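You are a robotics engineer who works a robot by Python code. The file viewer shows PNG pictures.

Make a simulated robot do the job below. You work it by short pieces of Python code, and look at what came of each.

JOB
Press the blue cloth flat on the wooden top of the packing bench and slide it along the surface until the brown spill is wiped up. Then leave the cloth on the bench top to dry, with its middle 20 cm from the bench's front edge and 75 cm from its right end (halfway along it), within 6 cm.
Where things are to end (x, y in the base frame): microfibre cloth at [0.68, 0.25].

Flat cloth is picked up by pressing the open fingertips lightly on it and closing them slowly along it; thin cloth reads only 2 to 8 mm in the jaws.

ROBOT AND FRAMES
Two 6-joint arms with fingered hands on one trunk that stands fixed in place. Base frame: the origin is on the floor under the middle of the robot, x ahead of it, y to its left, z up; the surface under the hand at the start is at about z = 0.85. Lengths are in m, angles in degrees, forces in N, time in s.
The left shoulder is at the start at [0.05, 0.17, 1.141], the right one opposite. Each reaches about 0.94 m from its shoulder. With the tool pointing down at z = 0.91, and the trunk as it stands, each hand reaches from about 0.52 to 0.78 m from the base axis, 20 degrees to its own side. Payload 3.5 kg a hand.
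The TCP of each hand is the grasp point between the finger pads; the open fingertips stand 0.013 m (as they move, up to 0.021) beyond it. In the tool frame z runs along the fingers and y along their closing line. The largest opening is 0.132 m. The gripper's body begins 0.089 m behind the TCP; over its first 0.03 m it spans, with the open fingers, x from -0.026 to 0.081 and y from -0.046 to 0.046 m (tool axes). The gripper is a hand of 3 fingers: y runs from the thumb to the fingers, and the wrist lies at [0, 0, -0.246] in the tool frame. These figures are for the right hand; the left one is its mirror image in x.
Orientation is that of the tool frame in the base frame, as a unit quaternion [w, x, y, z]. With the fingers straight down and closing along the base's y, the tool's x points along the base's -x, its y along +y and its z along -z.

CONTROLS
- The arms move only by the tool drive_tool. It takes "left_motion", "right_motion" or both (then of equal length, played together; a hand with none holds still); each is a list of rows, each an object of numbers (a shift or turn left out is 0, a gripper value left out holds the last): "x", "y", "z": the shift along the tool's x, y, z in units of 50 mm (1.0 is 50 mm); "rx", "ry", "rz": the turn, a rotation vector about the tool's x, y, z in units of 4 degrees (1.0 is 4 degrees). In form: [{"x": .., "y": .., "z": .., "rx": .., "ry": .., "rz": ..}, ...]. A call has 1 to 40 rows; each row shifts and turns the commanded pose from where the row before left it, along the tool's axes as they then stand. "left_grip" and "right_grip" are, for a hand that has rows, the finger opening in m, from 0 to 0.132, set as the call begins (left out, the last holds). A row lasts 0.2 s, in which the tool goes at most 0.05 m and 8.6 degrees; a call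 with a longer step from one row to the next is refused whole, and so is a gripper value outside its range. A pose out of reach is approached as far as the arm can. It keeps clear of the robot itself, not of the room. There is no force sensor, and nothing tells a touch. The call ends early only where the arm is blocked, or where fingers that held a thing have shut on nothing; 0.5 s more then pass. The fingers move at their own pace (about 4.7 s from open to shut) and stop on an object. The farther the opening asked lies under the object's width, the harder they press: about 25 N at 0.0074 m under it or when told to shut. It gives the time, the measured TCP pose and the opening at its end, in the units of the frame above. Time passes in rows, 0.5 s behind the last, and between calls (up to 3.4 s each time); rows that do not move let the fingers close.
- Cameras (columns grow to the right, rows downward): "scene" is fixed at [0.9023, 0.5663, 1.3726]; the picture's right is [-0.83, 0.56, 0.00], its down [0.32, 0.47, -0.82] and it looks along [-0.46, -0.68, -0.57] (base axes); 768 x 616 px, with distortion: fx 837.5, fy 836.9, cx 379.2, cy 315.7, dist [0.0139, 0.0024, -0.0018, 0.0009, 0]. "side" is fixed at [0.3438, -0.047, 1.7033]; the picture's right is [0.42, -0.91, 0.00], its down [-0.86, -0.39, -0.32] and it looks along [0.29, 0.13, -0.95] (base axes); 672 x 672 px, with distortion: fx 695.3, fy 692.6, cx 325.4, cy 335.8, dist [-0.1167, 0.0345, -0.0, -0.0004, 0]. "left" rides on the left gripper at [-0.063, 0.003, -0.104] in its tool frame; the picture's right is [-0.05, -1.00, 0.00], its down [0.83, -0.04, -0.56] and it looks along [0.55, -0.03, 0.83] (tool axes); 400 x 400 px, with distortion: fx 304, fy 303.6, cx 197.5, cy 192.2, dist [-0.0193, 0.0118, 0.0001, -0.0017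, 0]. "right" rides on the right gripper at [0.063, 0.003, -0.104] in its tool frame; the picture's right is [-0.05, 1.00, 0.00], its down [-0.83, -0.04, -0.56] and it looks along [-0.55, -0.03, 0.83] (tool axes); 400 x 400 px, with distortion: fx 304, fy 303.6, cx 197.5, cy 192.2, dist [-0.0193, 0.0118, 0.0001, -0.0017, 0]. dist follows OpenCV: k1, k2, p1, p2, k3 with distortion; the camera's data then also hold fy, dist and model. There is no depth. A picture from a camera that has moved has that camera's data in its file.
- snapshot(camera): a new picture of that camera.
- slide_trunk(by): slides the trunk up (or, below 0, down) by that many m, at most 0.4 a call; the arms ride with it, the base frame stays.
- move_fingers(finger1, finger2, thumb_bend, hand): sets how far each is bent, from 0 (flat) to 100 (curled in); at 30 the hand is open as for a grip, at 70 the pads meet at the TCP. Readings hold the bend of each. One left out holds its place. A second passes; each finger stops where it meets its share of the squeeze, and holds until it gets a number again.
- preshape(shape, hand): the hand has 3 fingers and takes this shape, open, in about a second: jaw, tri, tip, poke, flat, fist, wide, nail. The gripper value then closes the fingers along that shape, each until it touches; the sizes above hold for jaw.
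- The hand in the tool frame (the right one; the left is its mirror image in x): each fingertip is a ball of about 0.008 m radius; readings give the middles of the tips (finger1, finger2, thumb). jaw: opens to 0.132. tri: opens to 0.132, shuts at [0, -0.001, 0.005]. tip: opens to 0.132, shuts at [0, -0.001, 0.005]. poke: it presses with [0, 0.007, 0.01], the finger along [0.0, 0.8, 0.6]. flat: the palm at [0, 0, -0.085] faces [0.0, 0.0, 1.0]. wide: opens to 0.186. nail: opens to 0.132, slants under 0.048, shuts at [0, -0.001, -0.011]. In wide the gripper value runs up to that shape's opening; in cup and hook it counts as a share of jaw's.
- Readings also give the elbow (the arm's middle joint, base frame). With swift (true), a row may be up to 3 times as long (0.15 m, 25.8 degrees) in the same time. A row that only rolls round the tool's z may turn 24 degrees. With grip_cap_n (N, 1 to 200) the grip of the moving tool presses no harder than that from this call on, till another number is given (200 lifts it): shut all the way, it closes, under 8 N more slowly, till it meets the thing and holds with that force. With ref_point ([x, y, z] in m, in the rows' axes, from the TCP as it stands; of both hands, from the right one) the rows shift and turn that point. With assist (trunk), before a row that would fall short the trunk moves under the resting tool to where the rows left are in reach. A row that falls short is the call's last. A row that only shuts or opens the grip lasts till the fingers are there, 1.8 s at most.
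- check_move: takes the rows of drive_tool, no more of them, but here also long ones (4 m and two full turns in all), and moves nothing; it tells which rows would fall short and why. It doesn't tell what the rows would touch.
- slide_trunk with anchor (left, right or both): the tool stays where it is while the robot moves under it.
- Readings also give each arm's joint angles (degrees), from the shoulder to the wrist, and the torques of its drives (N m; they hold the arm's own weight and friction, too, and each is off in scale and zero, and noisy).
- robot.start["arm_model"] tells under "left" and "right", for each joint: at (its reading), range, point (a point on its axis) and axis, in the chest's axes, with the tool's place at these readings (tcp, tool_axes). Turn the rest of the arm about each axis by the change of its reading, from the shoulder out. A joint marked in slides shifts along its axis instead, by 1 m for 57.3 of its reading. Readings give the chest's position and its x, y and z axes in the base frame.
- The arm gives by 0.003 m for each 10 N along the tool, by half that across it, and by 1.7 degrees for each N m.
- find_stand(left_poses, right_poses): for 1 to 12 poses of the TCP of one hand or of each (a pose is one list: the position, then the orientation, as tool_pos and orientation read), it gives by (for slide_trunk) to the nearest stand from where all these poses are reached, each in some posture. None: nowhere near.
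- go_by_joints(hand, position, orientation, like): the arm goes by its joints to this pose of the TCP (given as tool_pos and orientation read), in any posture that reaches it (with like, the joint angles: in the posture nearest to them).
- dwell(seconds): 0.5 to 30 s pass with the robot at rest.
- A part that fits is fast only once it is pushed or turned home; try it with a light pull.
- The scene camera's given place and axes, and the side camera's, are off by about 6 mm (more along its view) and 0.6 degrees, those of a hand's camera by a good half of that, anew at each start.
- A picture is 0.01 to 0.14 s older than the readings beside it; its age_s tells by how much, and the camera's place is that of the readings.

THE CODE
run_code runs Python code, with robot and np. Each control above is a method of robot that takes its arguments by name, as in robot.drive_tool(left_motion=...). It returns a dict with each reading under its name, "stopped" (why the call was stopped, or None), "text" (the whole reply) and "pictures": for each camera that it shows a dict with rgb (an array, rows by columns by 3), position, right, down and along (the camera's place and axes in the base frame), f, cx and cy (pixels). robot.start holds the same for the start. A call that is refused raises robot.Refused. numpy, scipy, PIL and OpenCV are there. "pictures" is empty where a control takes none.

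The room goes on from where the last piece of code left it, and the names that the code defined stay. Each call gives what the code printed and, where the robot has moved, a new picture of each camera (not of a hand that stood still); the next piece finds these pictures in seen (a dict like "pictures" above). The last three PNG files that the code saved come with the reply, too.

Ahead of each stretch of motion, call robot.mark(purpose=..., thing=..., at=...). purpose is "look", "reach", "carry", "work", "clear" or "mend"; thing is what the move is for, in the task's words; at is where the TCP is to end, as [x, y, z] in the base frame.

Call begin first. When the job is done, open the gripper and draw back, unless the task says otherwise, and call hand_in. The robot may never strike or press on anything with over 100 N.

Request:
begin()

```text
The code runs in /workdir/runs/start0.
clock: 0.0
left_tool_pos: [0.5963, 0.3055, 1.0497]
left_orientation: [0.0, 0.0, 1.0, 0.0]
left_width: 0.132
left_shape: jaw
left_bend: [30.0, 30.0, 30.0]
left_fingertips: [[-0.0126, 0.0748, 0.0049], [0.0126, 0.074, 0.0048], [0.0005, -0.0749, 0.0036]]
left_joint angles: [13.9, 105.6, 0.0, 9.4, 0.0, -105.6, 76.1]
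left_joint torques: [-0.27, 9.85, -1.02, 7.21, 0.01, -0.04, -0.09]
left_elbow: [0.5, 0.2831, 1.2692]
right_tool_pos: [0.5839, -0.1955, 1.0253]
right_orientation: [0.0, 0.0, 1.0, 0.0]
right_width: 0.1318
right_shape: jaw
right_bend: [30.0, 30.0, 30.0]
right_fingertips: [[0.0122, 0.0739, 0.0048], [-0.012, 0.0741, 0.0052], [-0.0006, -0.0754, 0.0039]]
right_joint angles: [2.9, 103.9, 0.0, 7.4, 0.0, -103.9, -92.9]
right_joint torques: [-0.18, 12.76, -0.05, 5.58, 0.03, 0.09, 0.02]
right_elbow: [0.4881, -0.1897, 1.2504]
trunk travel left (down, up): [-0.626, 0.084]
chest position: [-0.0011, 0.0002, 1.1397]
chest axes: [[1.0, 0.0004, -0.0002], [-0.0004, 1.0, -0.0001], [0.0002, 0.0001, 1.0]]
at 0 s; pictures: scene, right, left, side
```

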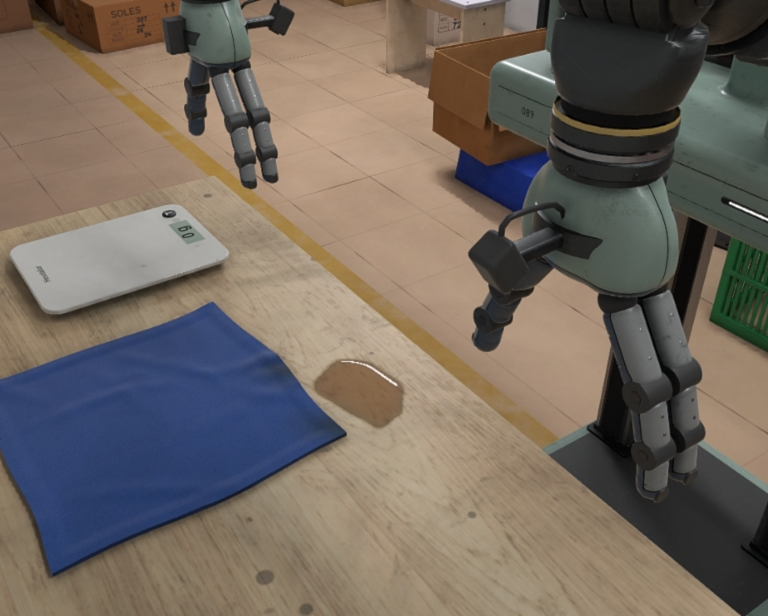

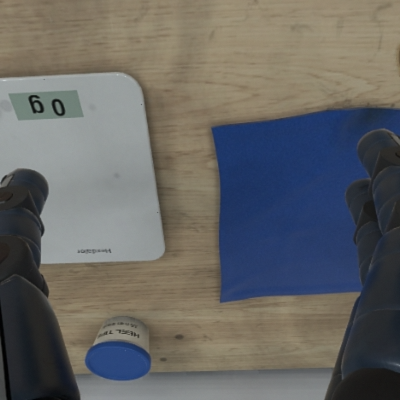

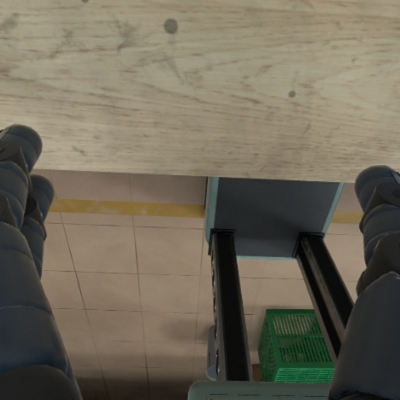

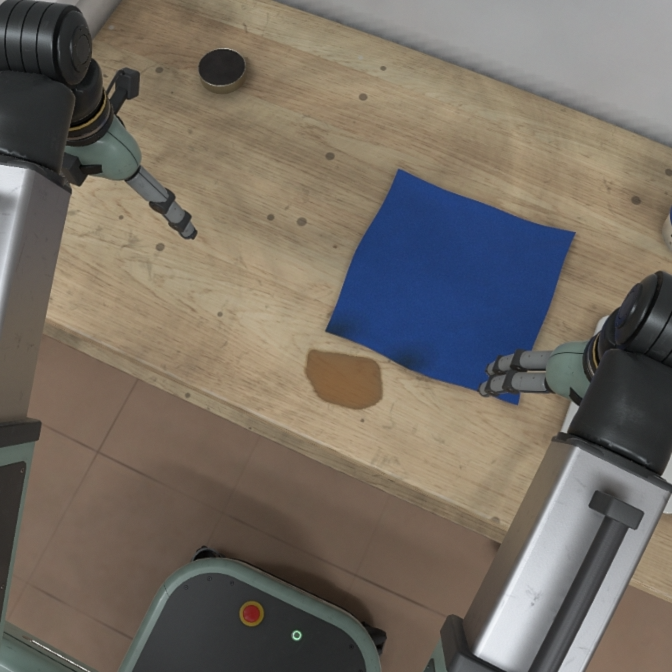

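```python
import cv2
from PIL import Image
S=robot.start
print(S.keys())
for k,p in S['pictures'].items():
    print(k,{a:(b if a!='rgb' else b.shape) for a,b in p.items()})
print(S['arm_model'])
for k in ['scene','side']:
    Image.fromarray(S['pictures'][k]['rgb']).resize((S['pictures'][k]['rgb'].shape[1]*2,S['pictures'][k]['rgb'].shape[0]*2),Image.LANCZOS).save(k+'0.png')
```

```text
dict_keys(['stopped', 'text', 'clock', 'left_tool_pos', 'left_orientation', 'left_width', 'left_shape', 'left_bend', 'left_fingertips', 'left_joint angles', 'left_joint torques', 'left_elbow', 'right_tool_pos', 'right_orientation', 'right_width', 'right_shape', 'right_bend', 'right_fingertips', 'right_joint angles', 'right_joint torques', 'right_elbow', 'trunk travel left (down, up)', 'chest position', 'chest axes', 'pictures', 'arm_model'])
scene {'position': array([0.9023, 0.5663, 1.3726]), 'right': array([-0.827 ,  0.5622,  0.    ]), 'down': array([ 0.319 ,  0.4692, -0.8234]), 'along': array([-0.4629, -0.681 , -0.5674]), 'f': 837.5, 'cx': 379.2, 'cy': 315.7, 'fy': 836.9, 'dist': array([ 0.0139,  0.0024, -0.0018,  0.0009,  0.    ]), 'model': 'radial', 'age_s': 0.09, 'rgb': (616, 768, 3)}
right {'position': array([ 0.5199, -0.1941,  1.1312]), 'right': array([5.060e-02, 9.987e-01, 2.000e-04]), 'down': array([ 0.8299, -0.0422,  0.5563]), 'along': array([ 0.5555, -0.028 , -0.831 ]), 'f': 304.0, 'cx': 197.5, 'cy': 192.2, 'fy': 303.6, 'dist': array([-0.0193,  0.0118,  0.0001, -0.0017,  0.    ]), 'model': 'radial', 'age_s': 0.099, 'rgb': (400, 400, 3)}
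left {'position': array([0.6585, 0.3091, 1.1531]), 'right': array([ 0.0521, -0.9986,  0.0025]), 'down': array([-0.8308, -0.042 ,  0.555 ]), 'along': array([-0.5542, -0.0309, -0.8318]), 'f': 304.0, 'cx': 197.5, 'cy': 192.2, 'fy': 303.6, 'dist': array([-0.0193,  0.0118,  0.0001, -0.0017,  0.    ]), 'model': 'radial', 'age_s': 0.109, 'rgb': (400, 400, 3)}
side {'position': array([ 0.3438, -0.047 ,  1.7033]), 'right': array([ 0.417 , -0.9089,  0.    ]), 'down': array([-0.8602, -0.3947, -0.3228]), 'along': array([ 0.2934,  0.1346, -0.9465]), 'f': 695.3, 'cx': 325.4, 'cy': 335.8, 'fy': 692.6, 'dist': array([-0.1167,  0.0345, -0.    , -0.0004,  0.    ]), 'model': 'radial', 'age_s': 0.086, 'rgb': (672, 672, 3)}
{'left': {'at': [13.94, 105.56, 0.01, 9.39, 0.0, -105.55, 76.08], 'range': [[-107.0, 107.0], [38.0, 138.0], [0.0, 0.0], [0.0, 16.0], [-164.0, 164.0], [-115.0, 115.0], [-172.0, 172.0]], 'point': [[0.0498, 0.1699, -0.1293], [0.0498, 0.1699, 0.0007], [0.3302, 0.2395, 0.0813], [0.5021, 0.2821, 0.1306], [0.5021, 0.2821, 0.1306], [0.5956, 0.3053, 0.1574], [0.5956, 0.3053, 0.0924]], 'axis': [[-0.0002, -0.0001, 1.0], [0.2409, -0.9706, -0.0001], [0.0, 0.0, 0.0], [0.9349, 0.232, 0.2684], [-0.9349, -0.232, -0.2684], [0.2409, -0.9706, -0.0001], [-0.0002, -0.0002, 1.0]], 'slides': [False, False, False, True, False, False, False], 'tcp': [0.5956, 0.3054, -0.0889], 'tool_axes': [[-1.0, -0.0004, -0.0002], [-0.0004, 1.0, 0.0002], [0.0002, 0.0002, -1.0]]}, 'right': {'at': [2.89, 103.93, 0.0, 7.45, 0.0, -103.92, -92.91], 'range': [[-107.0, 107.0], [38.0, 138.0], [0.0, 0.0], [0.0, 16.0], [-164.0, 164.0], [-115.0, 115.0], [-172.0, 172.0]], 'point': [[0.0498, -0.1701, -0.1293], [0.0498, -0.1701, 0.0007], [0.3406, -0.1848, 0.073], [0.486, -0.1922, 0.1091], [0.486, -0.1922, 0.1091], [0.5829, -0.1971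, 0.1332], [0.5829, -0.1971, 0.0682]], 'axis': [[0.0002, 0.0001, -1.0], [-0.0504, -0.9987, -0.0001], [0.0, 0.0, 0.0], [0.9693, -0.049, 0.2409], [0.9693, -0.049, 0.2409], [-0.0504, -0.9987, -0.0001], [0.0003, 0.0001, -1.0]], 'slides': [False, False, False, True, False, False, False], 'tcp': [0.583, -0.1971, -0.1132], 'tool_axes': [[-1.0, -0.0004, -0.0003], [-0.0004, 1.0, 0.0001], [0.0003, 0.0001, -1.0]]}}
at 0 s; pictures: scene0.png, side0.png
```

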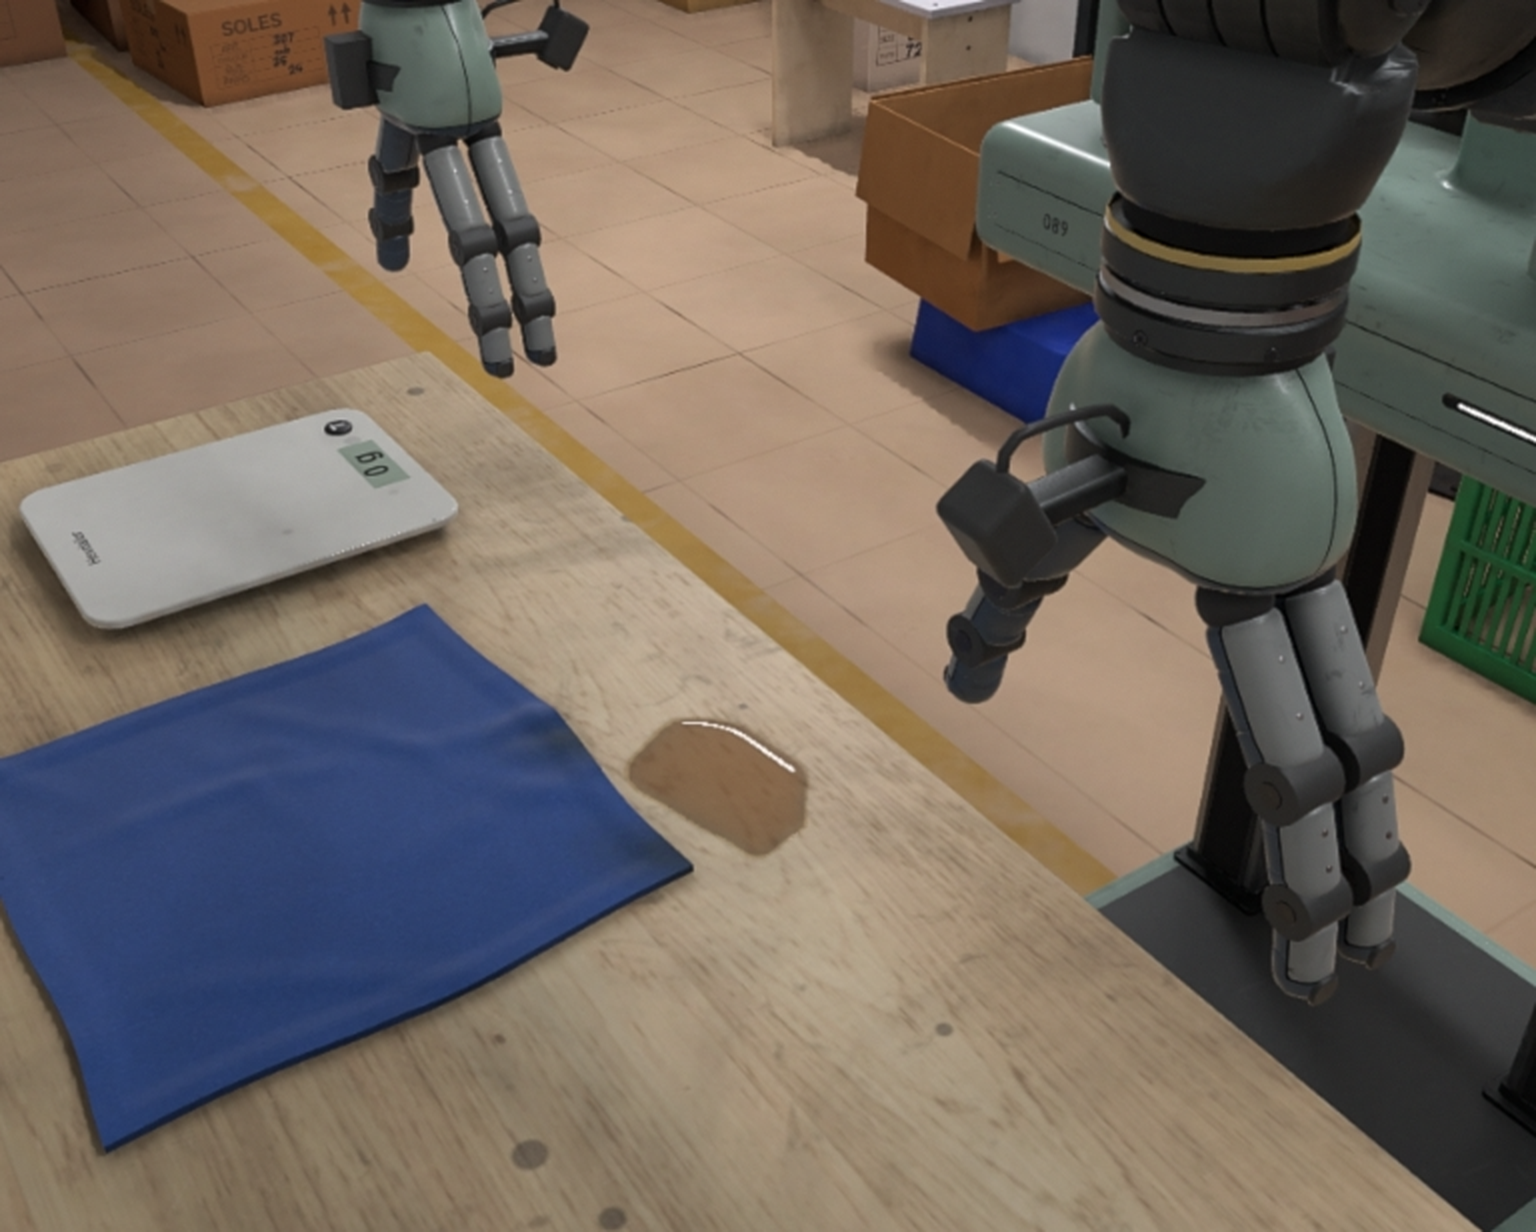

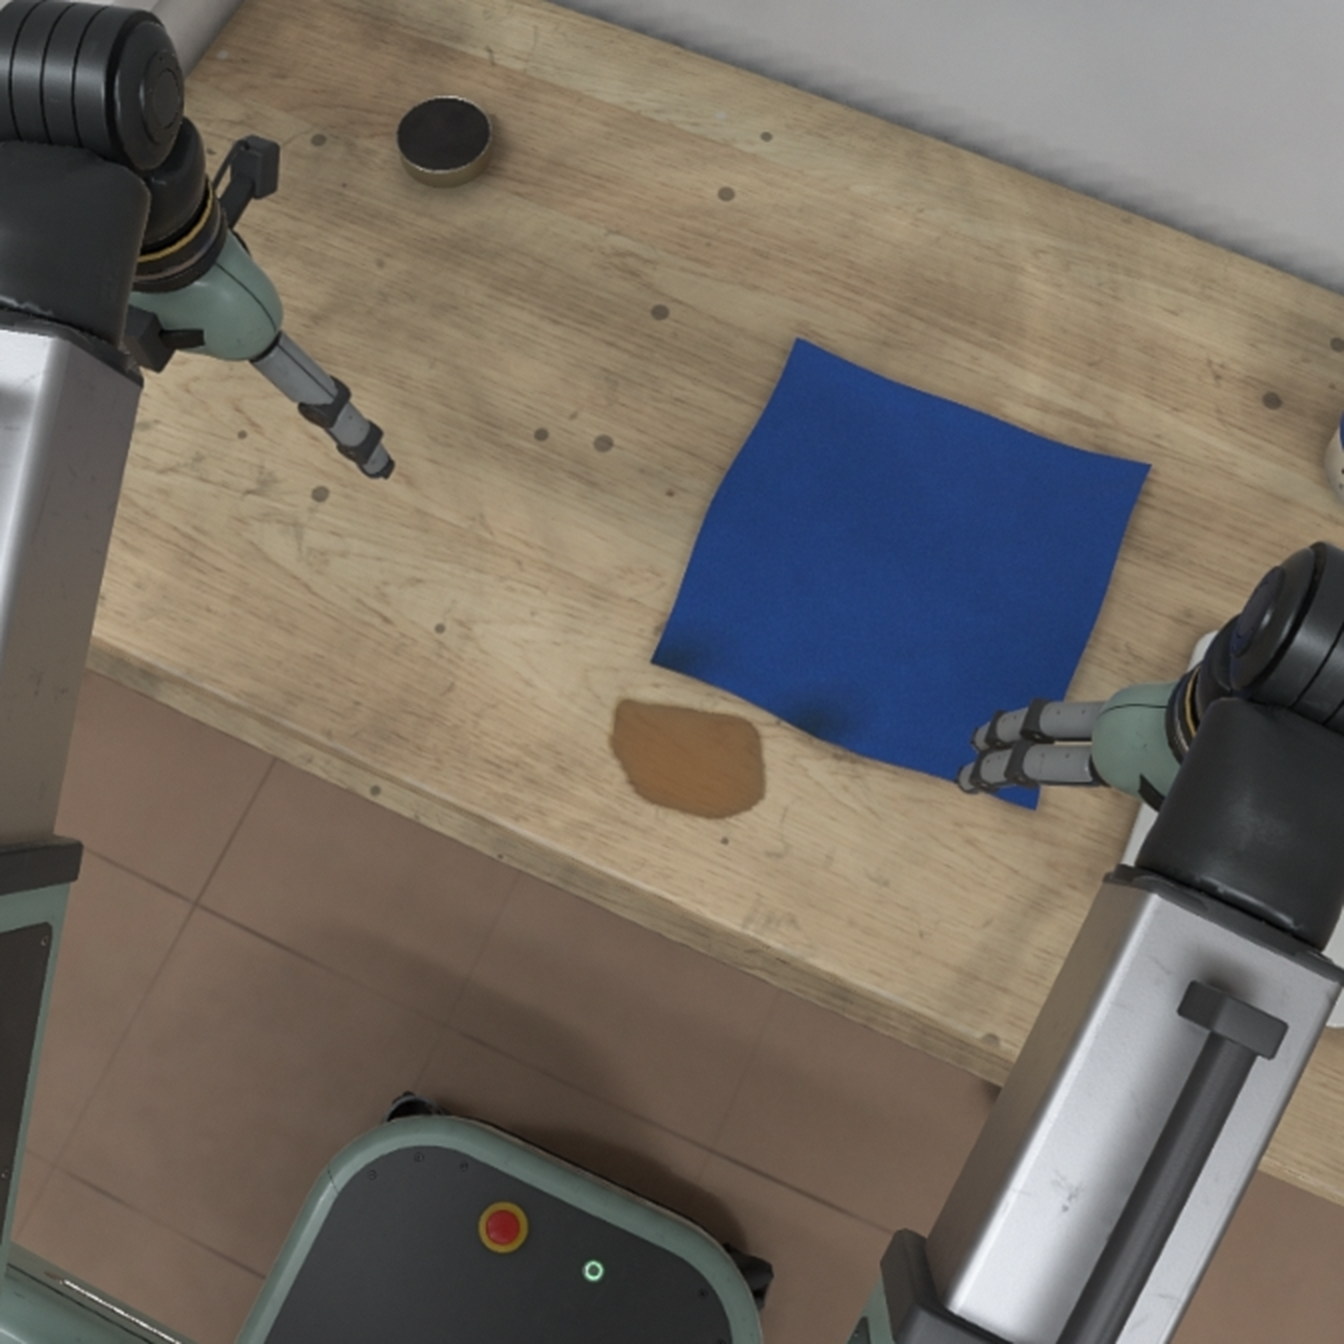

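```python
def KD(p):
    return np.array([[p['f'],0,p['cx']],[0,p.get('fy',p['f']),p['cy']],[0,0,1.]]), np.array(p['dist'],float)
def Rcam(p): return np.array([p['right'],p['down'],p['along']],float)
def ray(p,uv):
    K,D=KD(p)
    n=cv2.undistortPoints(np.array([[uv]],float),K,D)[0,0]
    d=Rcam(p).T@np.array([n[0],n[1],1]); return np.array(p['position'],float),d/np.linalg.norm(d)
def onz(p,uv,z=0.85):
    o,d=ray(p,uv); return o+d*(z-o[2])/d[2]
def tri(lst):
    A=np.zeros((3,3));b=np.zeros(3);rs=[]
    for p,uv in lst:
        o,d=ray(p,uv);M=np.eye(3)-np.outer(d,d);A+=M;b+=M@o;rs.append((o,M))
    x=np.linalg.solve(A,b)
    return x,[round(float(np.linalg.norm(M@(x-o))),4) for o,M in rs]
def proj(p,X):
    K,D=KD(p);X=np.asarray(X,float).reshape(-1,3)
    Xc=(X-np.array(p['position']))@Rcam(p).T
    return cv2.projectPoints(Xc,np.zeros(3),np.zeros(3),K,D)[0].reshape(-1,2)
def topmap(p,z=0.85,xr=(0.4,1.05),yr=(-0.55,0.65),res=0.001,grid=True):
    xs=np.arange(xr[1],xr[0],-res); ys=np.arange(yr[1],yr[0],-res)
    X,Y=np.meshgrid(xs,ys,indexing='ij')
    P=np.stack([X,Y,np.full_like(X,z)],-1).reshape(-1,3)
    Xc=(P-np.array(p['position']))@Rcam(p).T
    K,D=KD(p)
    zz=np.maximum(Xc[:,2],1e-3);a=Xc[:,0]/zz;b=Xc[:,1]/zz;r2=a*a+b*b
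    k=1+D[0]*r2+D[1]*r2**2+D[4]*r2**3
    u=K[0,0]*(a*k+2*D[2]*a*b+D[3]*(r2+2*a*a))+K[0,2]; v=K[1,1]*(b*k+D[2]*(r2+2*b*b)+2*D[3]*a*b)+K[1,2]
    u[r2>1.5]=-10
    im=cv2.remap(p['rgb'],u.reshape(X.shape).astype(np.float32),v.reshape(X.shape).astype(np.float32),cv2.INTER_CUBIC).copy()
    if grid:
        ov=im.copy()
        for x in np.arange(np.ceil(xr[0]*10)/10,xr[1],0.1):
            r=int(round((xr[1]-x)/res));cv2.line(ov,(0,r),(im.shape[1],r),(255,255,255),1);cv2.putText(ov,'%.1f'%x,(2,r-2),0,0.5,(255,0,0),2)
        for y in np.arange(np.ceil(yr[0]*10)/10,yr[1],0.1):
            c=int(round((yr[1]-y)/res));cv2.line(ov,(c,0),(c,im.shape[0]),(255,255,255),1);cv2.putText(ov,'%.1f'%y,(c+2,14),0,0.5,(255,0,0),2)
        im=cv2.addWeighted(im,0.55,ov,0.45,0)
    return im
np.set_printoptions(precision=4,suppress=True)
P0=S['pictures'];sc,sd,pr,pl=P0['scene'],P0['side'],P0['right'],P0['left']
def h(u,v): return ((u+0.5)/2-0.5,(v+0.5)/2-0.5)
print('near left',tri([(sc,h(692,868)),(sd,h(651,661))]))
print('far left',tri([(sc,h(106,1146)),(sd,h(798,338))]))
print('near right',tri([(sc,h(426,604)),(sd,h(1036,809)),(pr,(211.5,127))]))
print('far right',tri([(sd,h(1151,464)),(pr,(220,302))]))
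print('knot1',tri([(sc,h(530,1154)),(sd,h(603,443))]))
print('knot2',tri([(sc,h(612,1218)),(sd,h(541,434))]))
print('knot3',tri([(sc,h(944,1029)),(sd,h(440,628)),(pl,(292,94))]))
print('knot4',tri([(sd,h(320,494)),(pl,(171,26))]))
print('knot5',tri([(sc,h(743,706)),(sd,h(725,841))]))
for k in P0: Image.fromarray(topmap(P0[k])).save('top_'+k+'.png')
Image.fromarray(np.maximum(topmap(pl),topmap(pr))).save('top_hands.png')
Image.fromarray(topmap(sc)).save('top_scene.png');Image.fromarray(topmap(sd)).save('top_side.png')
```

```text
near left (array([0.6118, 0.0792, 0.8527]), [0.0032, 0.0032])
far left (array([0.877 , 0.0852, 0.853 ]), [0.0026, 0.0026])
near right (array([ 0.6236, -0.1837,  0.8579]), [0.006, 0.0005, 0.0057])
far right (array([ 0.8869, -0.1785,  0.8615]), [0.0025, 0.0025])
knot1 (array([0.7451, 0.1761, 0.849 ]), [0.0024, 0.0024])
knot2 (array([0.7336, 0.2182, 0.849 ]), [0.0025, 0.0025])
knot3 (array([0.5769, 0.214 , 0.8501]), [0.0051, 0.0016, 0.0038])
knot4 (array([0.6307, 0.331 , 0.8543]), [0.0015, 0.0015])
knot5 (array([ 0.5232, -0.0119,  0.8504]), [0.0034, 0.0034])
at 0 s; pictures: top_hands.png, top_scene.png, top_side.png
```

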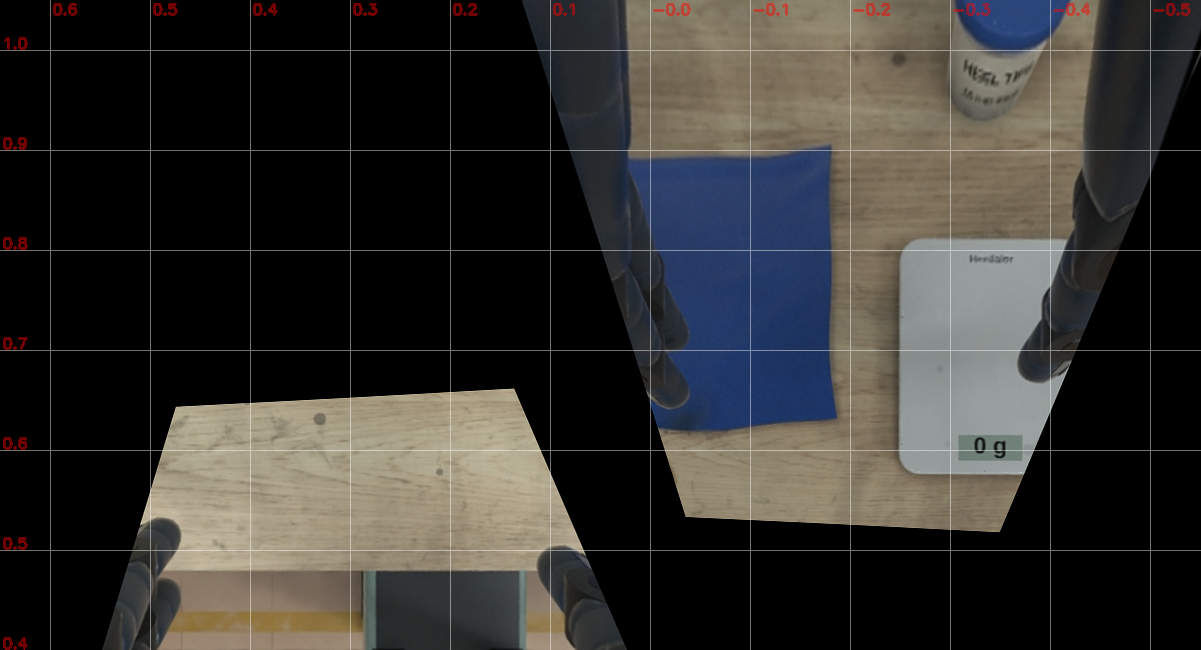

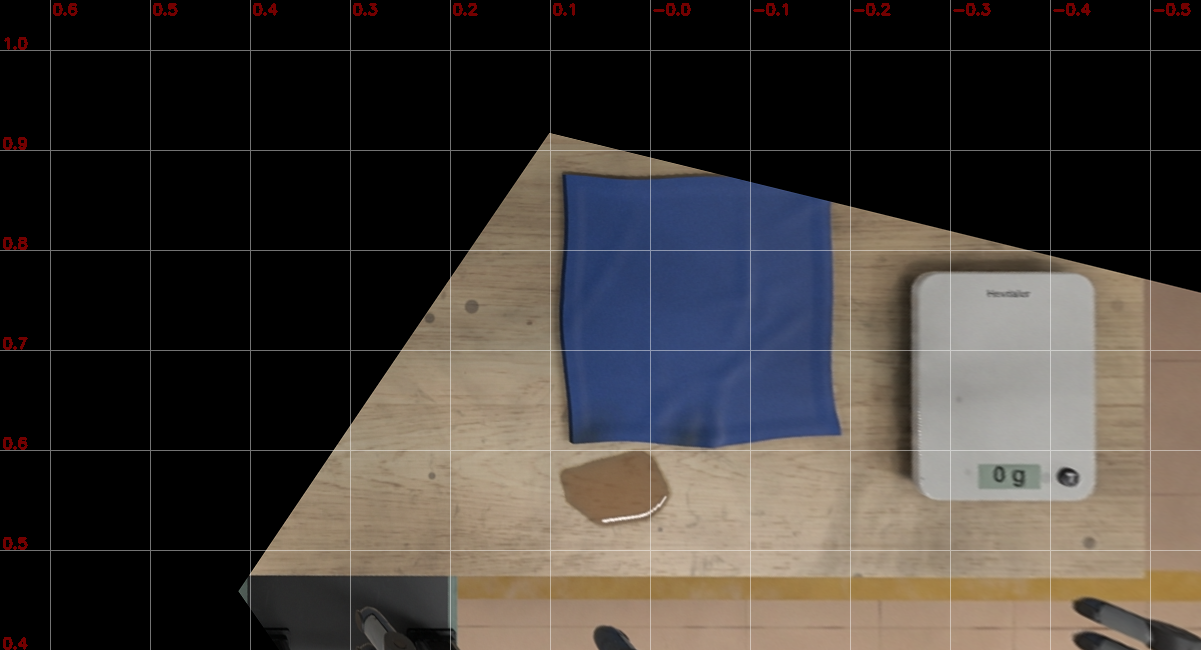

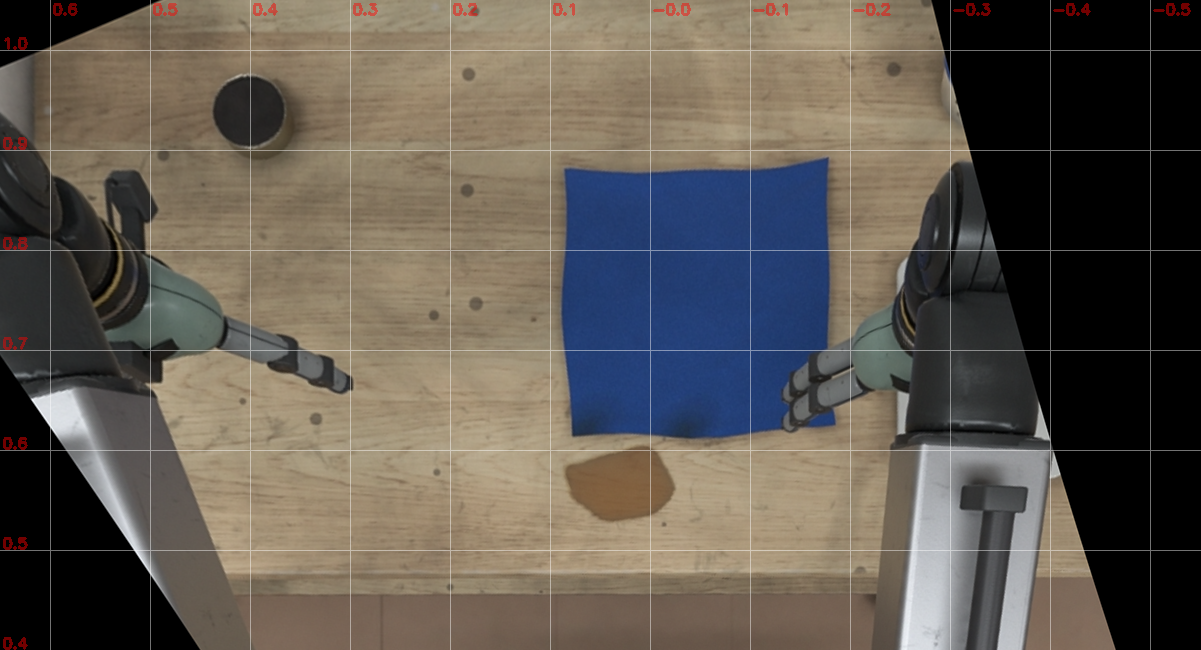

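```python
from scipy.spatial.transform import Rotation as Rot
from scipy.interpolate import CubicSpline
def q2R(q): return Rot.from_quat([q[1],q[2],q[3],q[0]])
cmd={'p':np.array(S['left_tool_pos'],float),'R':q2R(S['left_orientation'])}
Rdown=q2R([0,0,1,0])
def mkrows(pts,Rs=None):
    p=cmd['p'].copy();R=cmd['R'];rows=[]
    for i,q in enumerate(pts):
        d=R.inv().apply(np.array(q)-p)/0.05
        R2=R if Rs is None else Rs[i]
        rv=np.degrees((R.inv()*R2).as_rotvec())/4
        rows.append(dict(zip(['x','y','z','rx','ry','rz'],[float(v) for v in list(d)+list(rv)])))
        p=np.array(q,float);R=R2
    return rows,p,R
def show(r):
    for k in ['stopped','clock','left_tool_pos','left_orientation','left_width','left_bend','left_fingertips','left_joint angles','left_joint torques','chest position']: print(k,r.get(k))
    print('cmd',cmd['p'])
def go(pts,Rs=None,**kw):
    rows,p,R=mkrows(pts,Rs)
    r=robot.drive_tool(left_motion=rows,**kw)
    cmd['p']=p;cmd['R']=R;show(r);return r
def ease(n):
    t=np.arange(1,n+1)/n; return t*t*(3-2*t)
def bez(P,n):
    P=np.array(P,float);t=np.linspace(0,1,400)[:,None]
    C=(1-t)**3*P[0]+3*(1-t)**2*t*P[1]+3*(1-t)*t*t*P[2]+t**3*P[3]
    s=np.r_[0,np.cumsum(np.linalg.norm(np.diff(C,axis=0),axis=1))]
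    return np.stack([np.interp(ease(n)*s[-1],s,C[:,k]) for k in range(3)],1)
A=np.array([0.675,-0.02,0.888])
pts=bez([cmd['p'],[0.63,0.17,1.03],[0.675,-0.02,0.99],A],15)
rows,_,_=mkrows(list(pts)+[[0.675,-0.02,0.87],[0.54,-0.02,0.87],[0.54,0.14,0.87],[0.565,-0.02,0.87],[0.59,-0.02,0.87],[0.607,0.277,0.87]])
c=robot.check_move(left_motion=rows);print(c['text'])
print(np.linalg.norm(np.diff(np.vstack([cmd['p'],pts]),axis=0),axis=1))
```

```text
every row is in reach
left fingertips at the last pose, as now bent (base frame): [[0.618, 0.351, 0.866], [0.594, 0.351, 0.866], [0.607, 0.202, 0.867]]
[0.0051 0.0142 0.022  0.0283 0.0332 0.0368 0.0389 0.0396 0.0389 0.0367
 0.0332 0.0282 0.0219 0.0142 0.005 ]
at 0 s; pictures: scene, side
```

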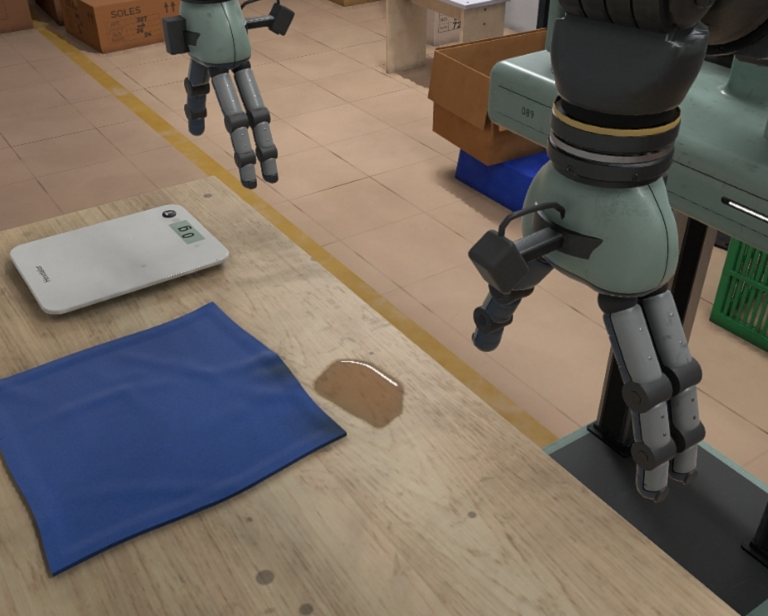

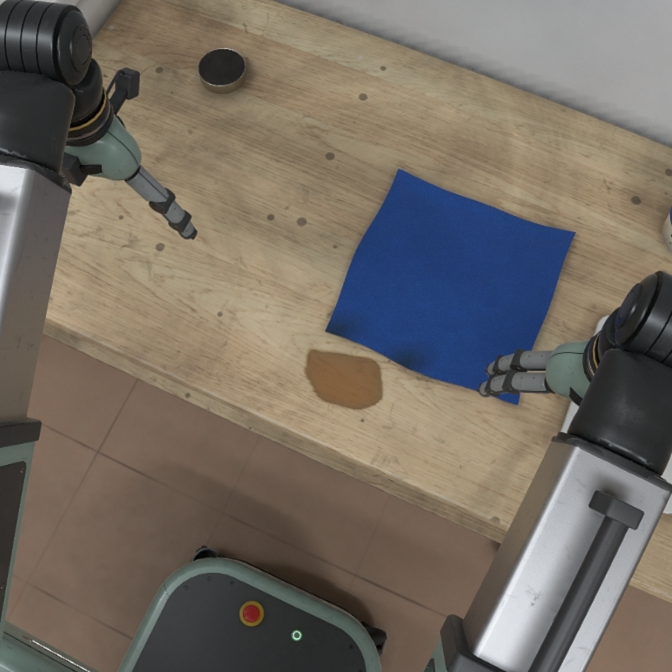

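```python
robot.mark(purpose='reach',thing='blue cloth',at=[0.675,-0.02,0.871])
r=go(pts,left_grip=0.09)
print(r['text'])
```

```text
stopped None
clock 4.2
left_tool_pos [0.6745, -0.0189, 0.8897]
left_orientation [0.0, 0.0, 1.0, 0.0]
left_width 0.0877
left_bend [43.0, 43.0, 44.0]
left_fingertips [[-0.0123, 0.0534, 0.0053], [0.0123, 0.0532, 0.0053], [-0.0001, -0.0542, 0.0035]]
left_joint angles [-16.8, 89.7, 0.0, 13.3, 0.0, -89.7, 106.9]
left_joint torques [-0.26, 11.78, -0.93, -0.42, 0.01, -0.13, -0.11]
chest position [-0.001, -0.0002, 1.1397]
cmd [ 0.675 -0.02   0.888]
clock: 4.2
left_tool_pos: [0.6745, -0.0189, 0.8897]
left_orientation: [0.0, 0.0, 1.0, 0.0]
left_width: 0.0877
left_shape: jaw
left_bend: [43.0, 43.0, 44.0]
left_fingertips: [[-0.0123, 0.0534, 0.0053], [0.0123, 0.0532, 0.0053], [-0.0001, -0.0542, 0.0035]]
left_joint angles: [-16.8, 89.7, 0.0, 13.3, 0.0, -89.7, 106.9]
left_joint torques: [-0.26, 11.78, -0.93, -0.42, 0.01, -0.13, -0.11]
left_elbow: [0.5803, 0.01, 1.1364]
right_tool_pos: [0.5842, -0.1957, 1.0253]
right_orientation: [0.0, 0.0, 1.0, 0.0]
right_width: 0.1318
right_shape: jaw
right_bend: [30.0, 30.0, 30.0]
right_fingertips: [[0.0122, 0.0739, 0.0048], [-0.012, 0.0741, 0.0052], [-0.0006, -0.0754, 0.0039]]
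right_joint angles: [2.8, 103.9, 0.0, 7.5, 0.0, -103.9, -92.9]
right_joint torques: [-0.42, 12.9, 0.41, 5.34, 0.05, 0.06, 0.01]
right_elbow: [0.488, -0.191, 1.2491]
left joints allow a turn about the tool's z of: [280.0, -60.0]
trunk travel left (down, up): [-0.626, 0.084]
chest position: [-0.001, -0.0002, 1.1397]
chest axes: [[1.0, 0.0, -0.0003], [0.0, 1.0, 0.0002], [0.0003, -0.0002, 1.0]]
at 4 s; pictures: scene, left, side
```

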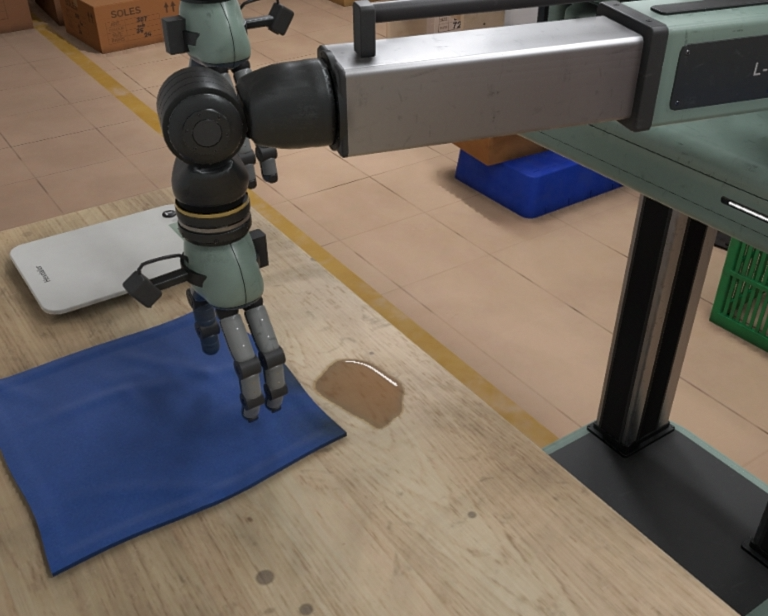

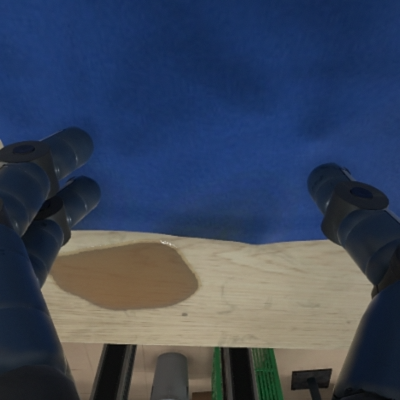

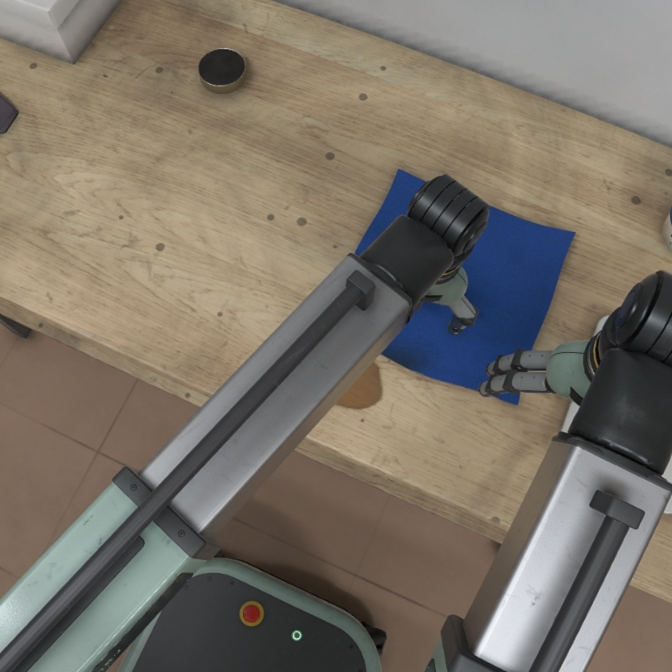

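```python
Rw=Rdown*Rot.from_euler('x',-0.9,degrees=True)
def line(a,b,n): 
    a=np.array(a,float);b=np.array(b,float);return a+ease(n)[:,None]*(b-a)
robot.mark(purpose='work',thing='blue cloth',at=[0.675,-0.02,0.864])
n=5
r=go(line(cmd['p'],[0.675,-0.02,0.864],n),[Rdown*Rot.from_euler('x',-0.9*e,degrees=True) for e in ease(n)])
```

```text
stopped None
clock 5.7
left_tool_pos [0.674, -0.019, 0.8668]
left_orientation [-0.001, -0.002, 1.0, 0.007]
left_width 0.0905
left_bend [43.0, 43.0, 43.0]
left_fingertips [[-0.0123, 0.0534, 0.0053], [0.0123, 0.0532, 0.0053], [-0.0001, -0.0542, 0.0035]]
left_joint angles [-17.1, 87.6, 0.0, 13.4, -0.7, -87.9, 107.2]
left_joint torques [-0.4, 10.25, -0.99, -0.51, 0.04, 0.06, -0.13]
chest position [-0.0012, -0.0001, 1.1397]
cmd [ 0.675 -0.02   0.864]
at 6 s; pictures: scene, left, side
```

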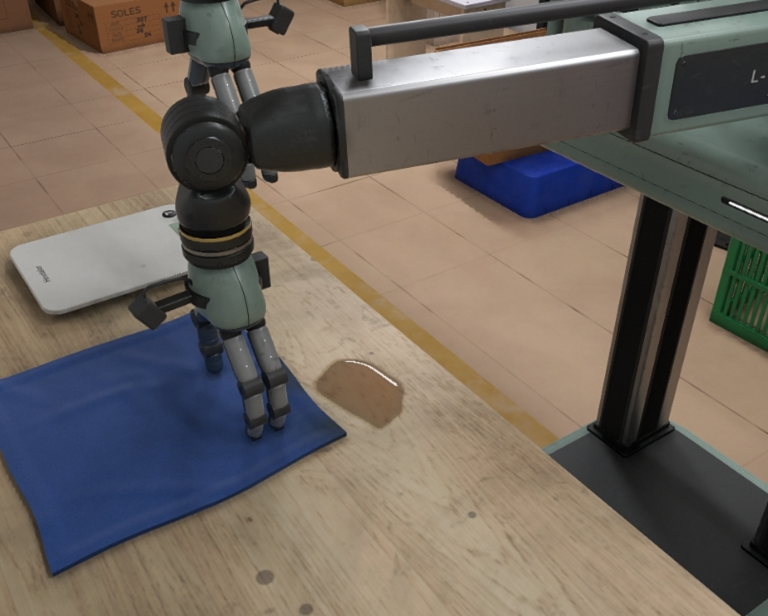

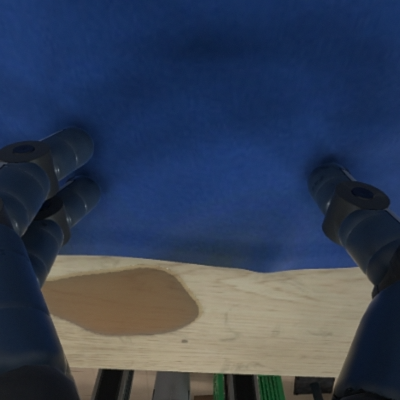

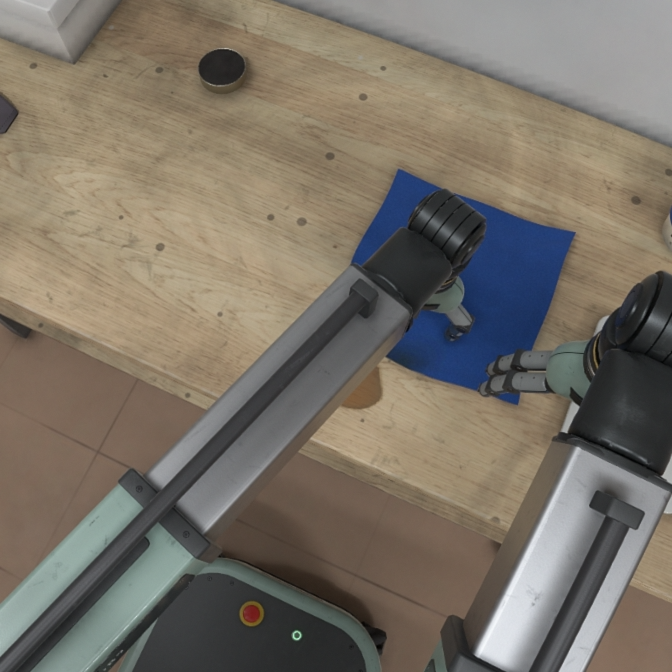

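```python
zw=0.862
robot.mark(purpose='work',thing='wipe the brown spill with the blue cloth',at=[0.545,-0.005,0.866])
pts=[[0.675,-0.02,zw]]+list(bez([[0.675,-0.02,zw],[0.64,-0.005,zw],[0.59,-0.005,zw],[0.545,-0.005,zw]],13))
r=go(pts)
```

```text
stopped None
clock 9.1
left_tool_pos [0.5461, -0.0044, 0.8649]
left_orientation [0.001, -0.001, 1.0, 0.006]
left_width 0.0897
left_bend [43.0, 43.0, 43.0]
left_fingertips [[-0.0123, 0.0534, 0.0053], [0.0123, 0.0532, 0.0053], [-0.0001, -0.0542, 0.0035]]
left_joint angles [-19.7, 87.0, 0.0, 6.1, -0.7, -87.1, 109.8]
left_joint torques [-0.53, 6.3, -0.9, -3.41, 0.34, -0.39, -0.13]
chest position [-0.0013, -0.0001, 1.1397]
cmd [ 0.545 -0.005  0.862]
at 9 s; pictures: scene, left, side
```

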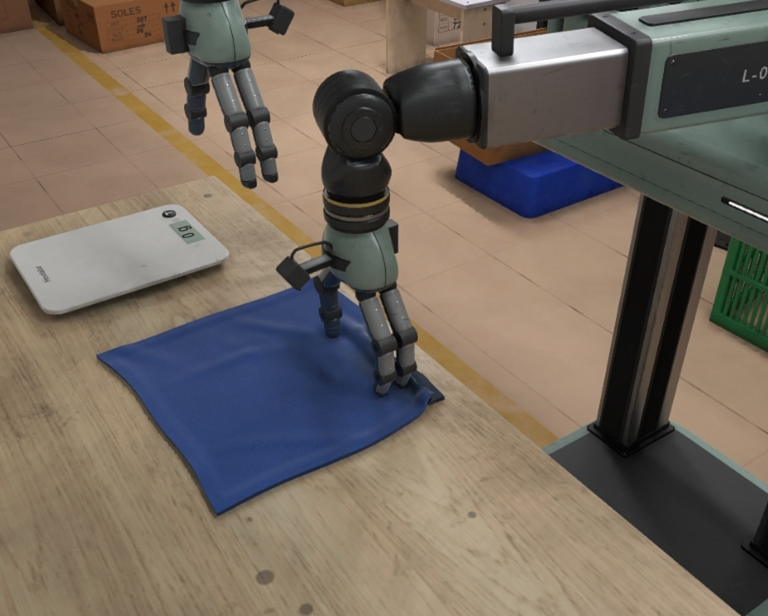

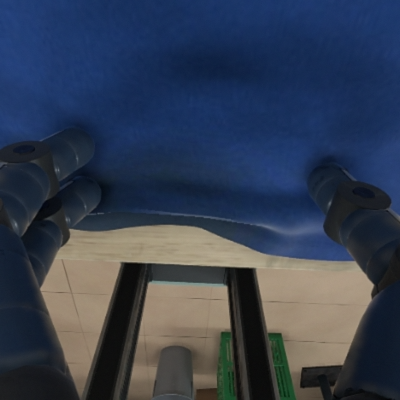

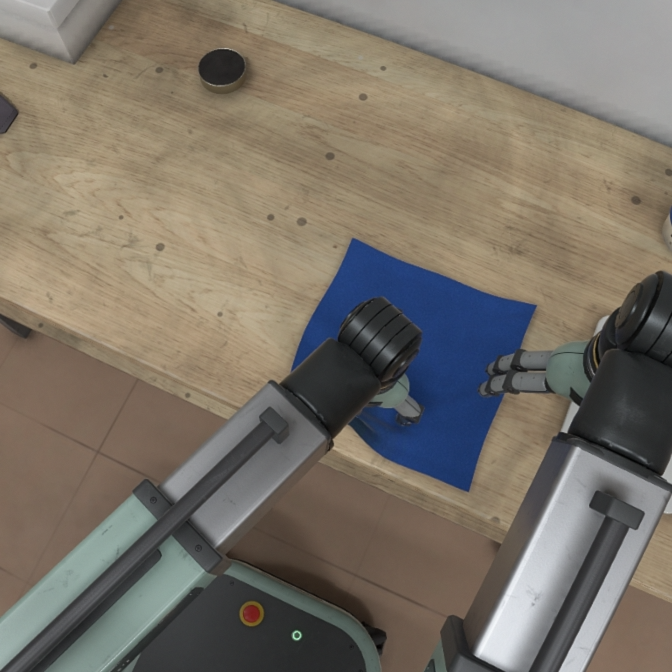

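```python
def crop(p,box,s,name):
    im=Image.fromarray(p['rgb']).crop(box);im.resize((im.width*s,im.height*s),Image.LANCZOS).save(name)
crop(seen['scene'],(270,270,490,470),5,'a.png')
crop(seen['left'],(0,100,400,300),3,'b.png')
Image.fromarray(topmap(seen['scene'],z=0.853)).save('c.png')
```

```text
at 9 s; pictures: a.png, b.png, c.png
```

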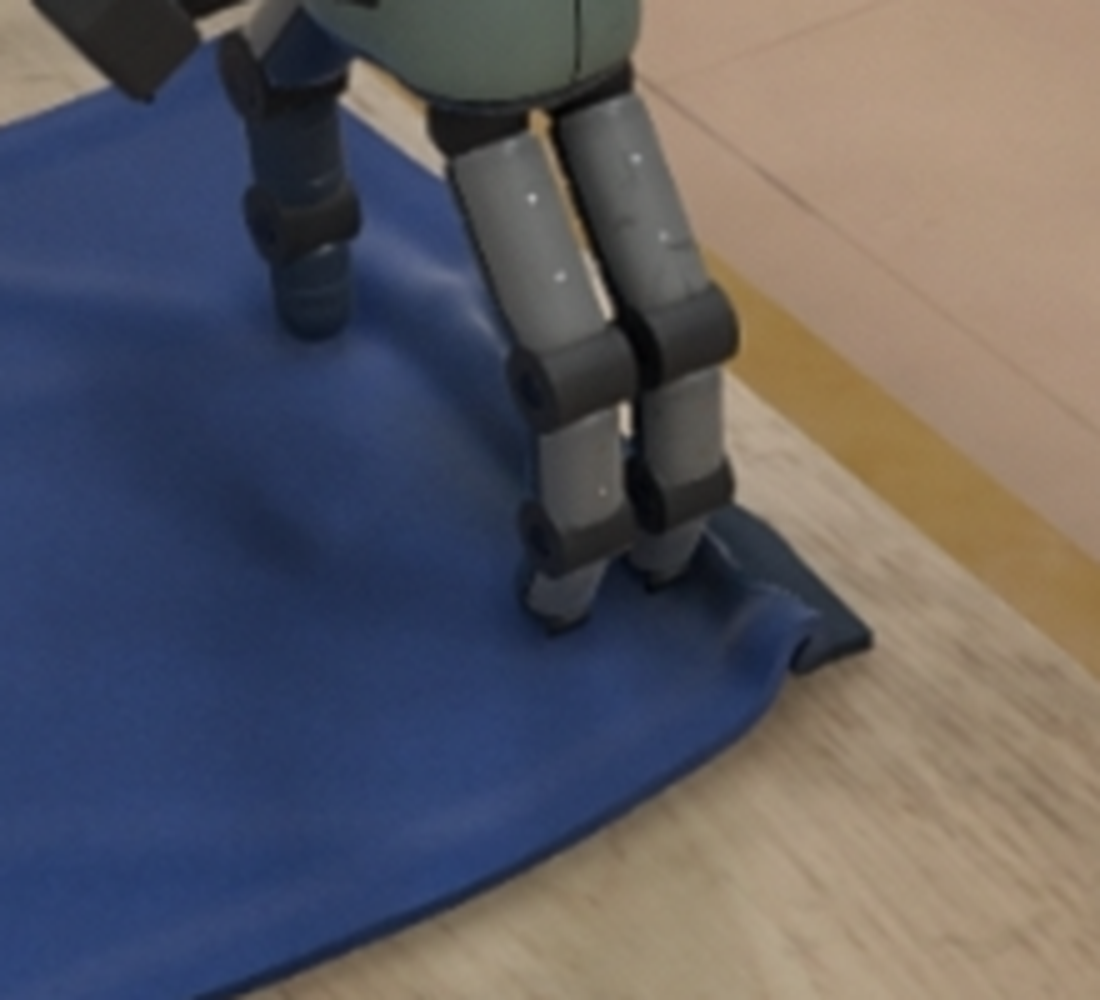

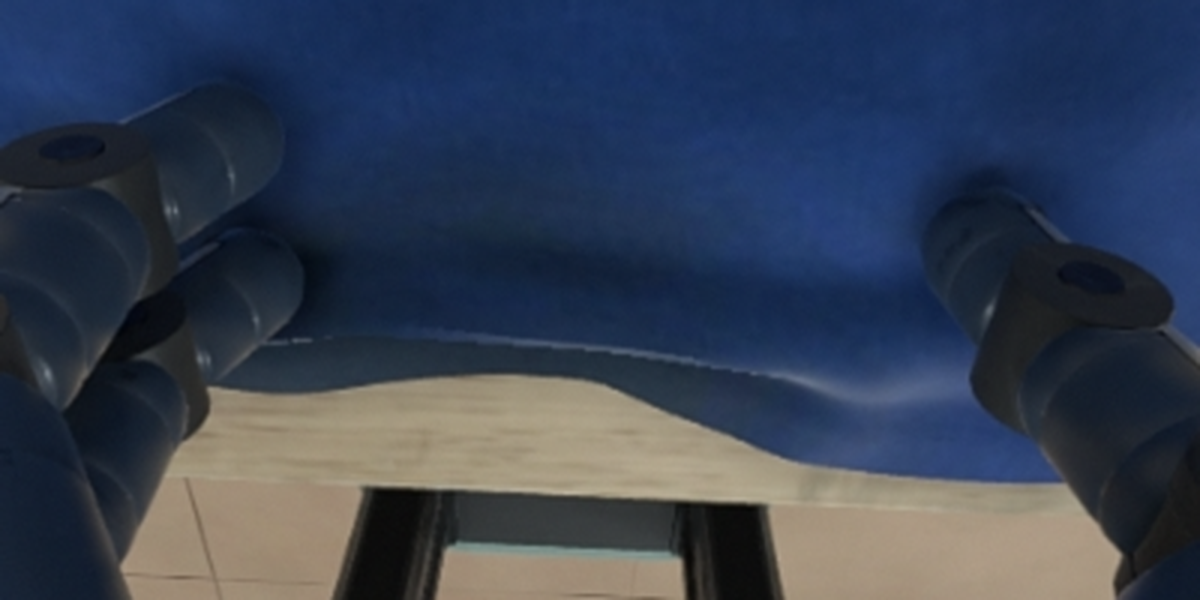

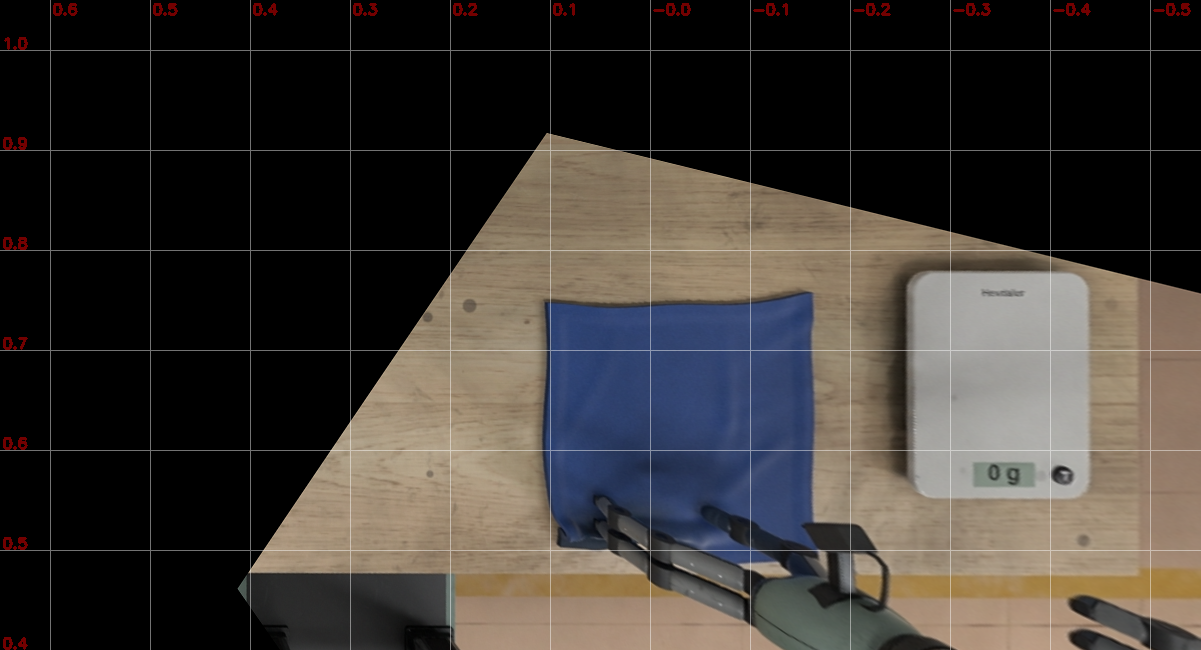

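```python
robot.mark(purpose='work',thing='wipe the brown spill with the blue cloth',at=[0.552,0.135,0.865])
r=go(bez([cmd['p'],[0.545,0.04,zw],[0.543,0.10,zw],[0.552,0.135,zw]],11))
crop(seen['scene'],(200,280,600,616),3,'a.png')
```

```text
stopped None
clock 12.0
left_tool_pos [0.5504, 0.1341, 0.8659]
left_orientation [0.0, -0.001, 1.0, 0.006]
left_width 0.092
left_bend [43.0, 42.0, 43.0]
left_fingertips [[-0.012, 0.0535, 0.0057], [0.0122, 0.0543, 0.006], [0.0009, -0.0531, 0.0034]]
left_joint angles [-4.3, 86.9, 0.0, 4.8, -0.7, -87.0, 94.4]
left_joint torques [0.15, 6.97, -1.05, -1.3, -0.44, 0.03, -0.03]
chest position [-0.0014, -0.0002, 1.1397]
cmd [0.552 0.135 0.862]
at 12 s; pictures: scene, left, side, a.png
```

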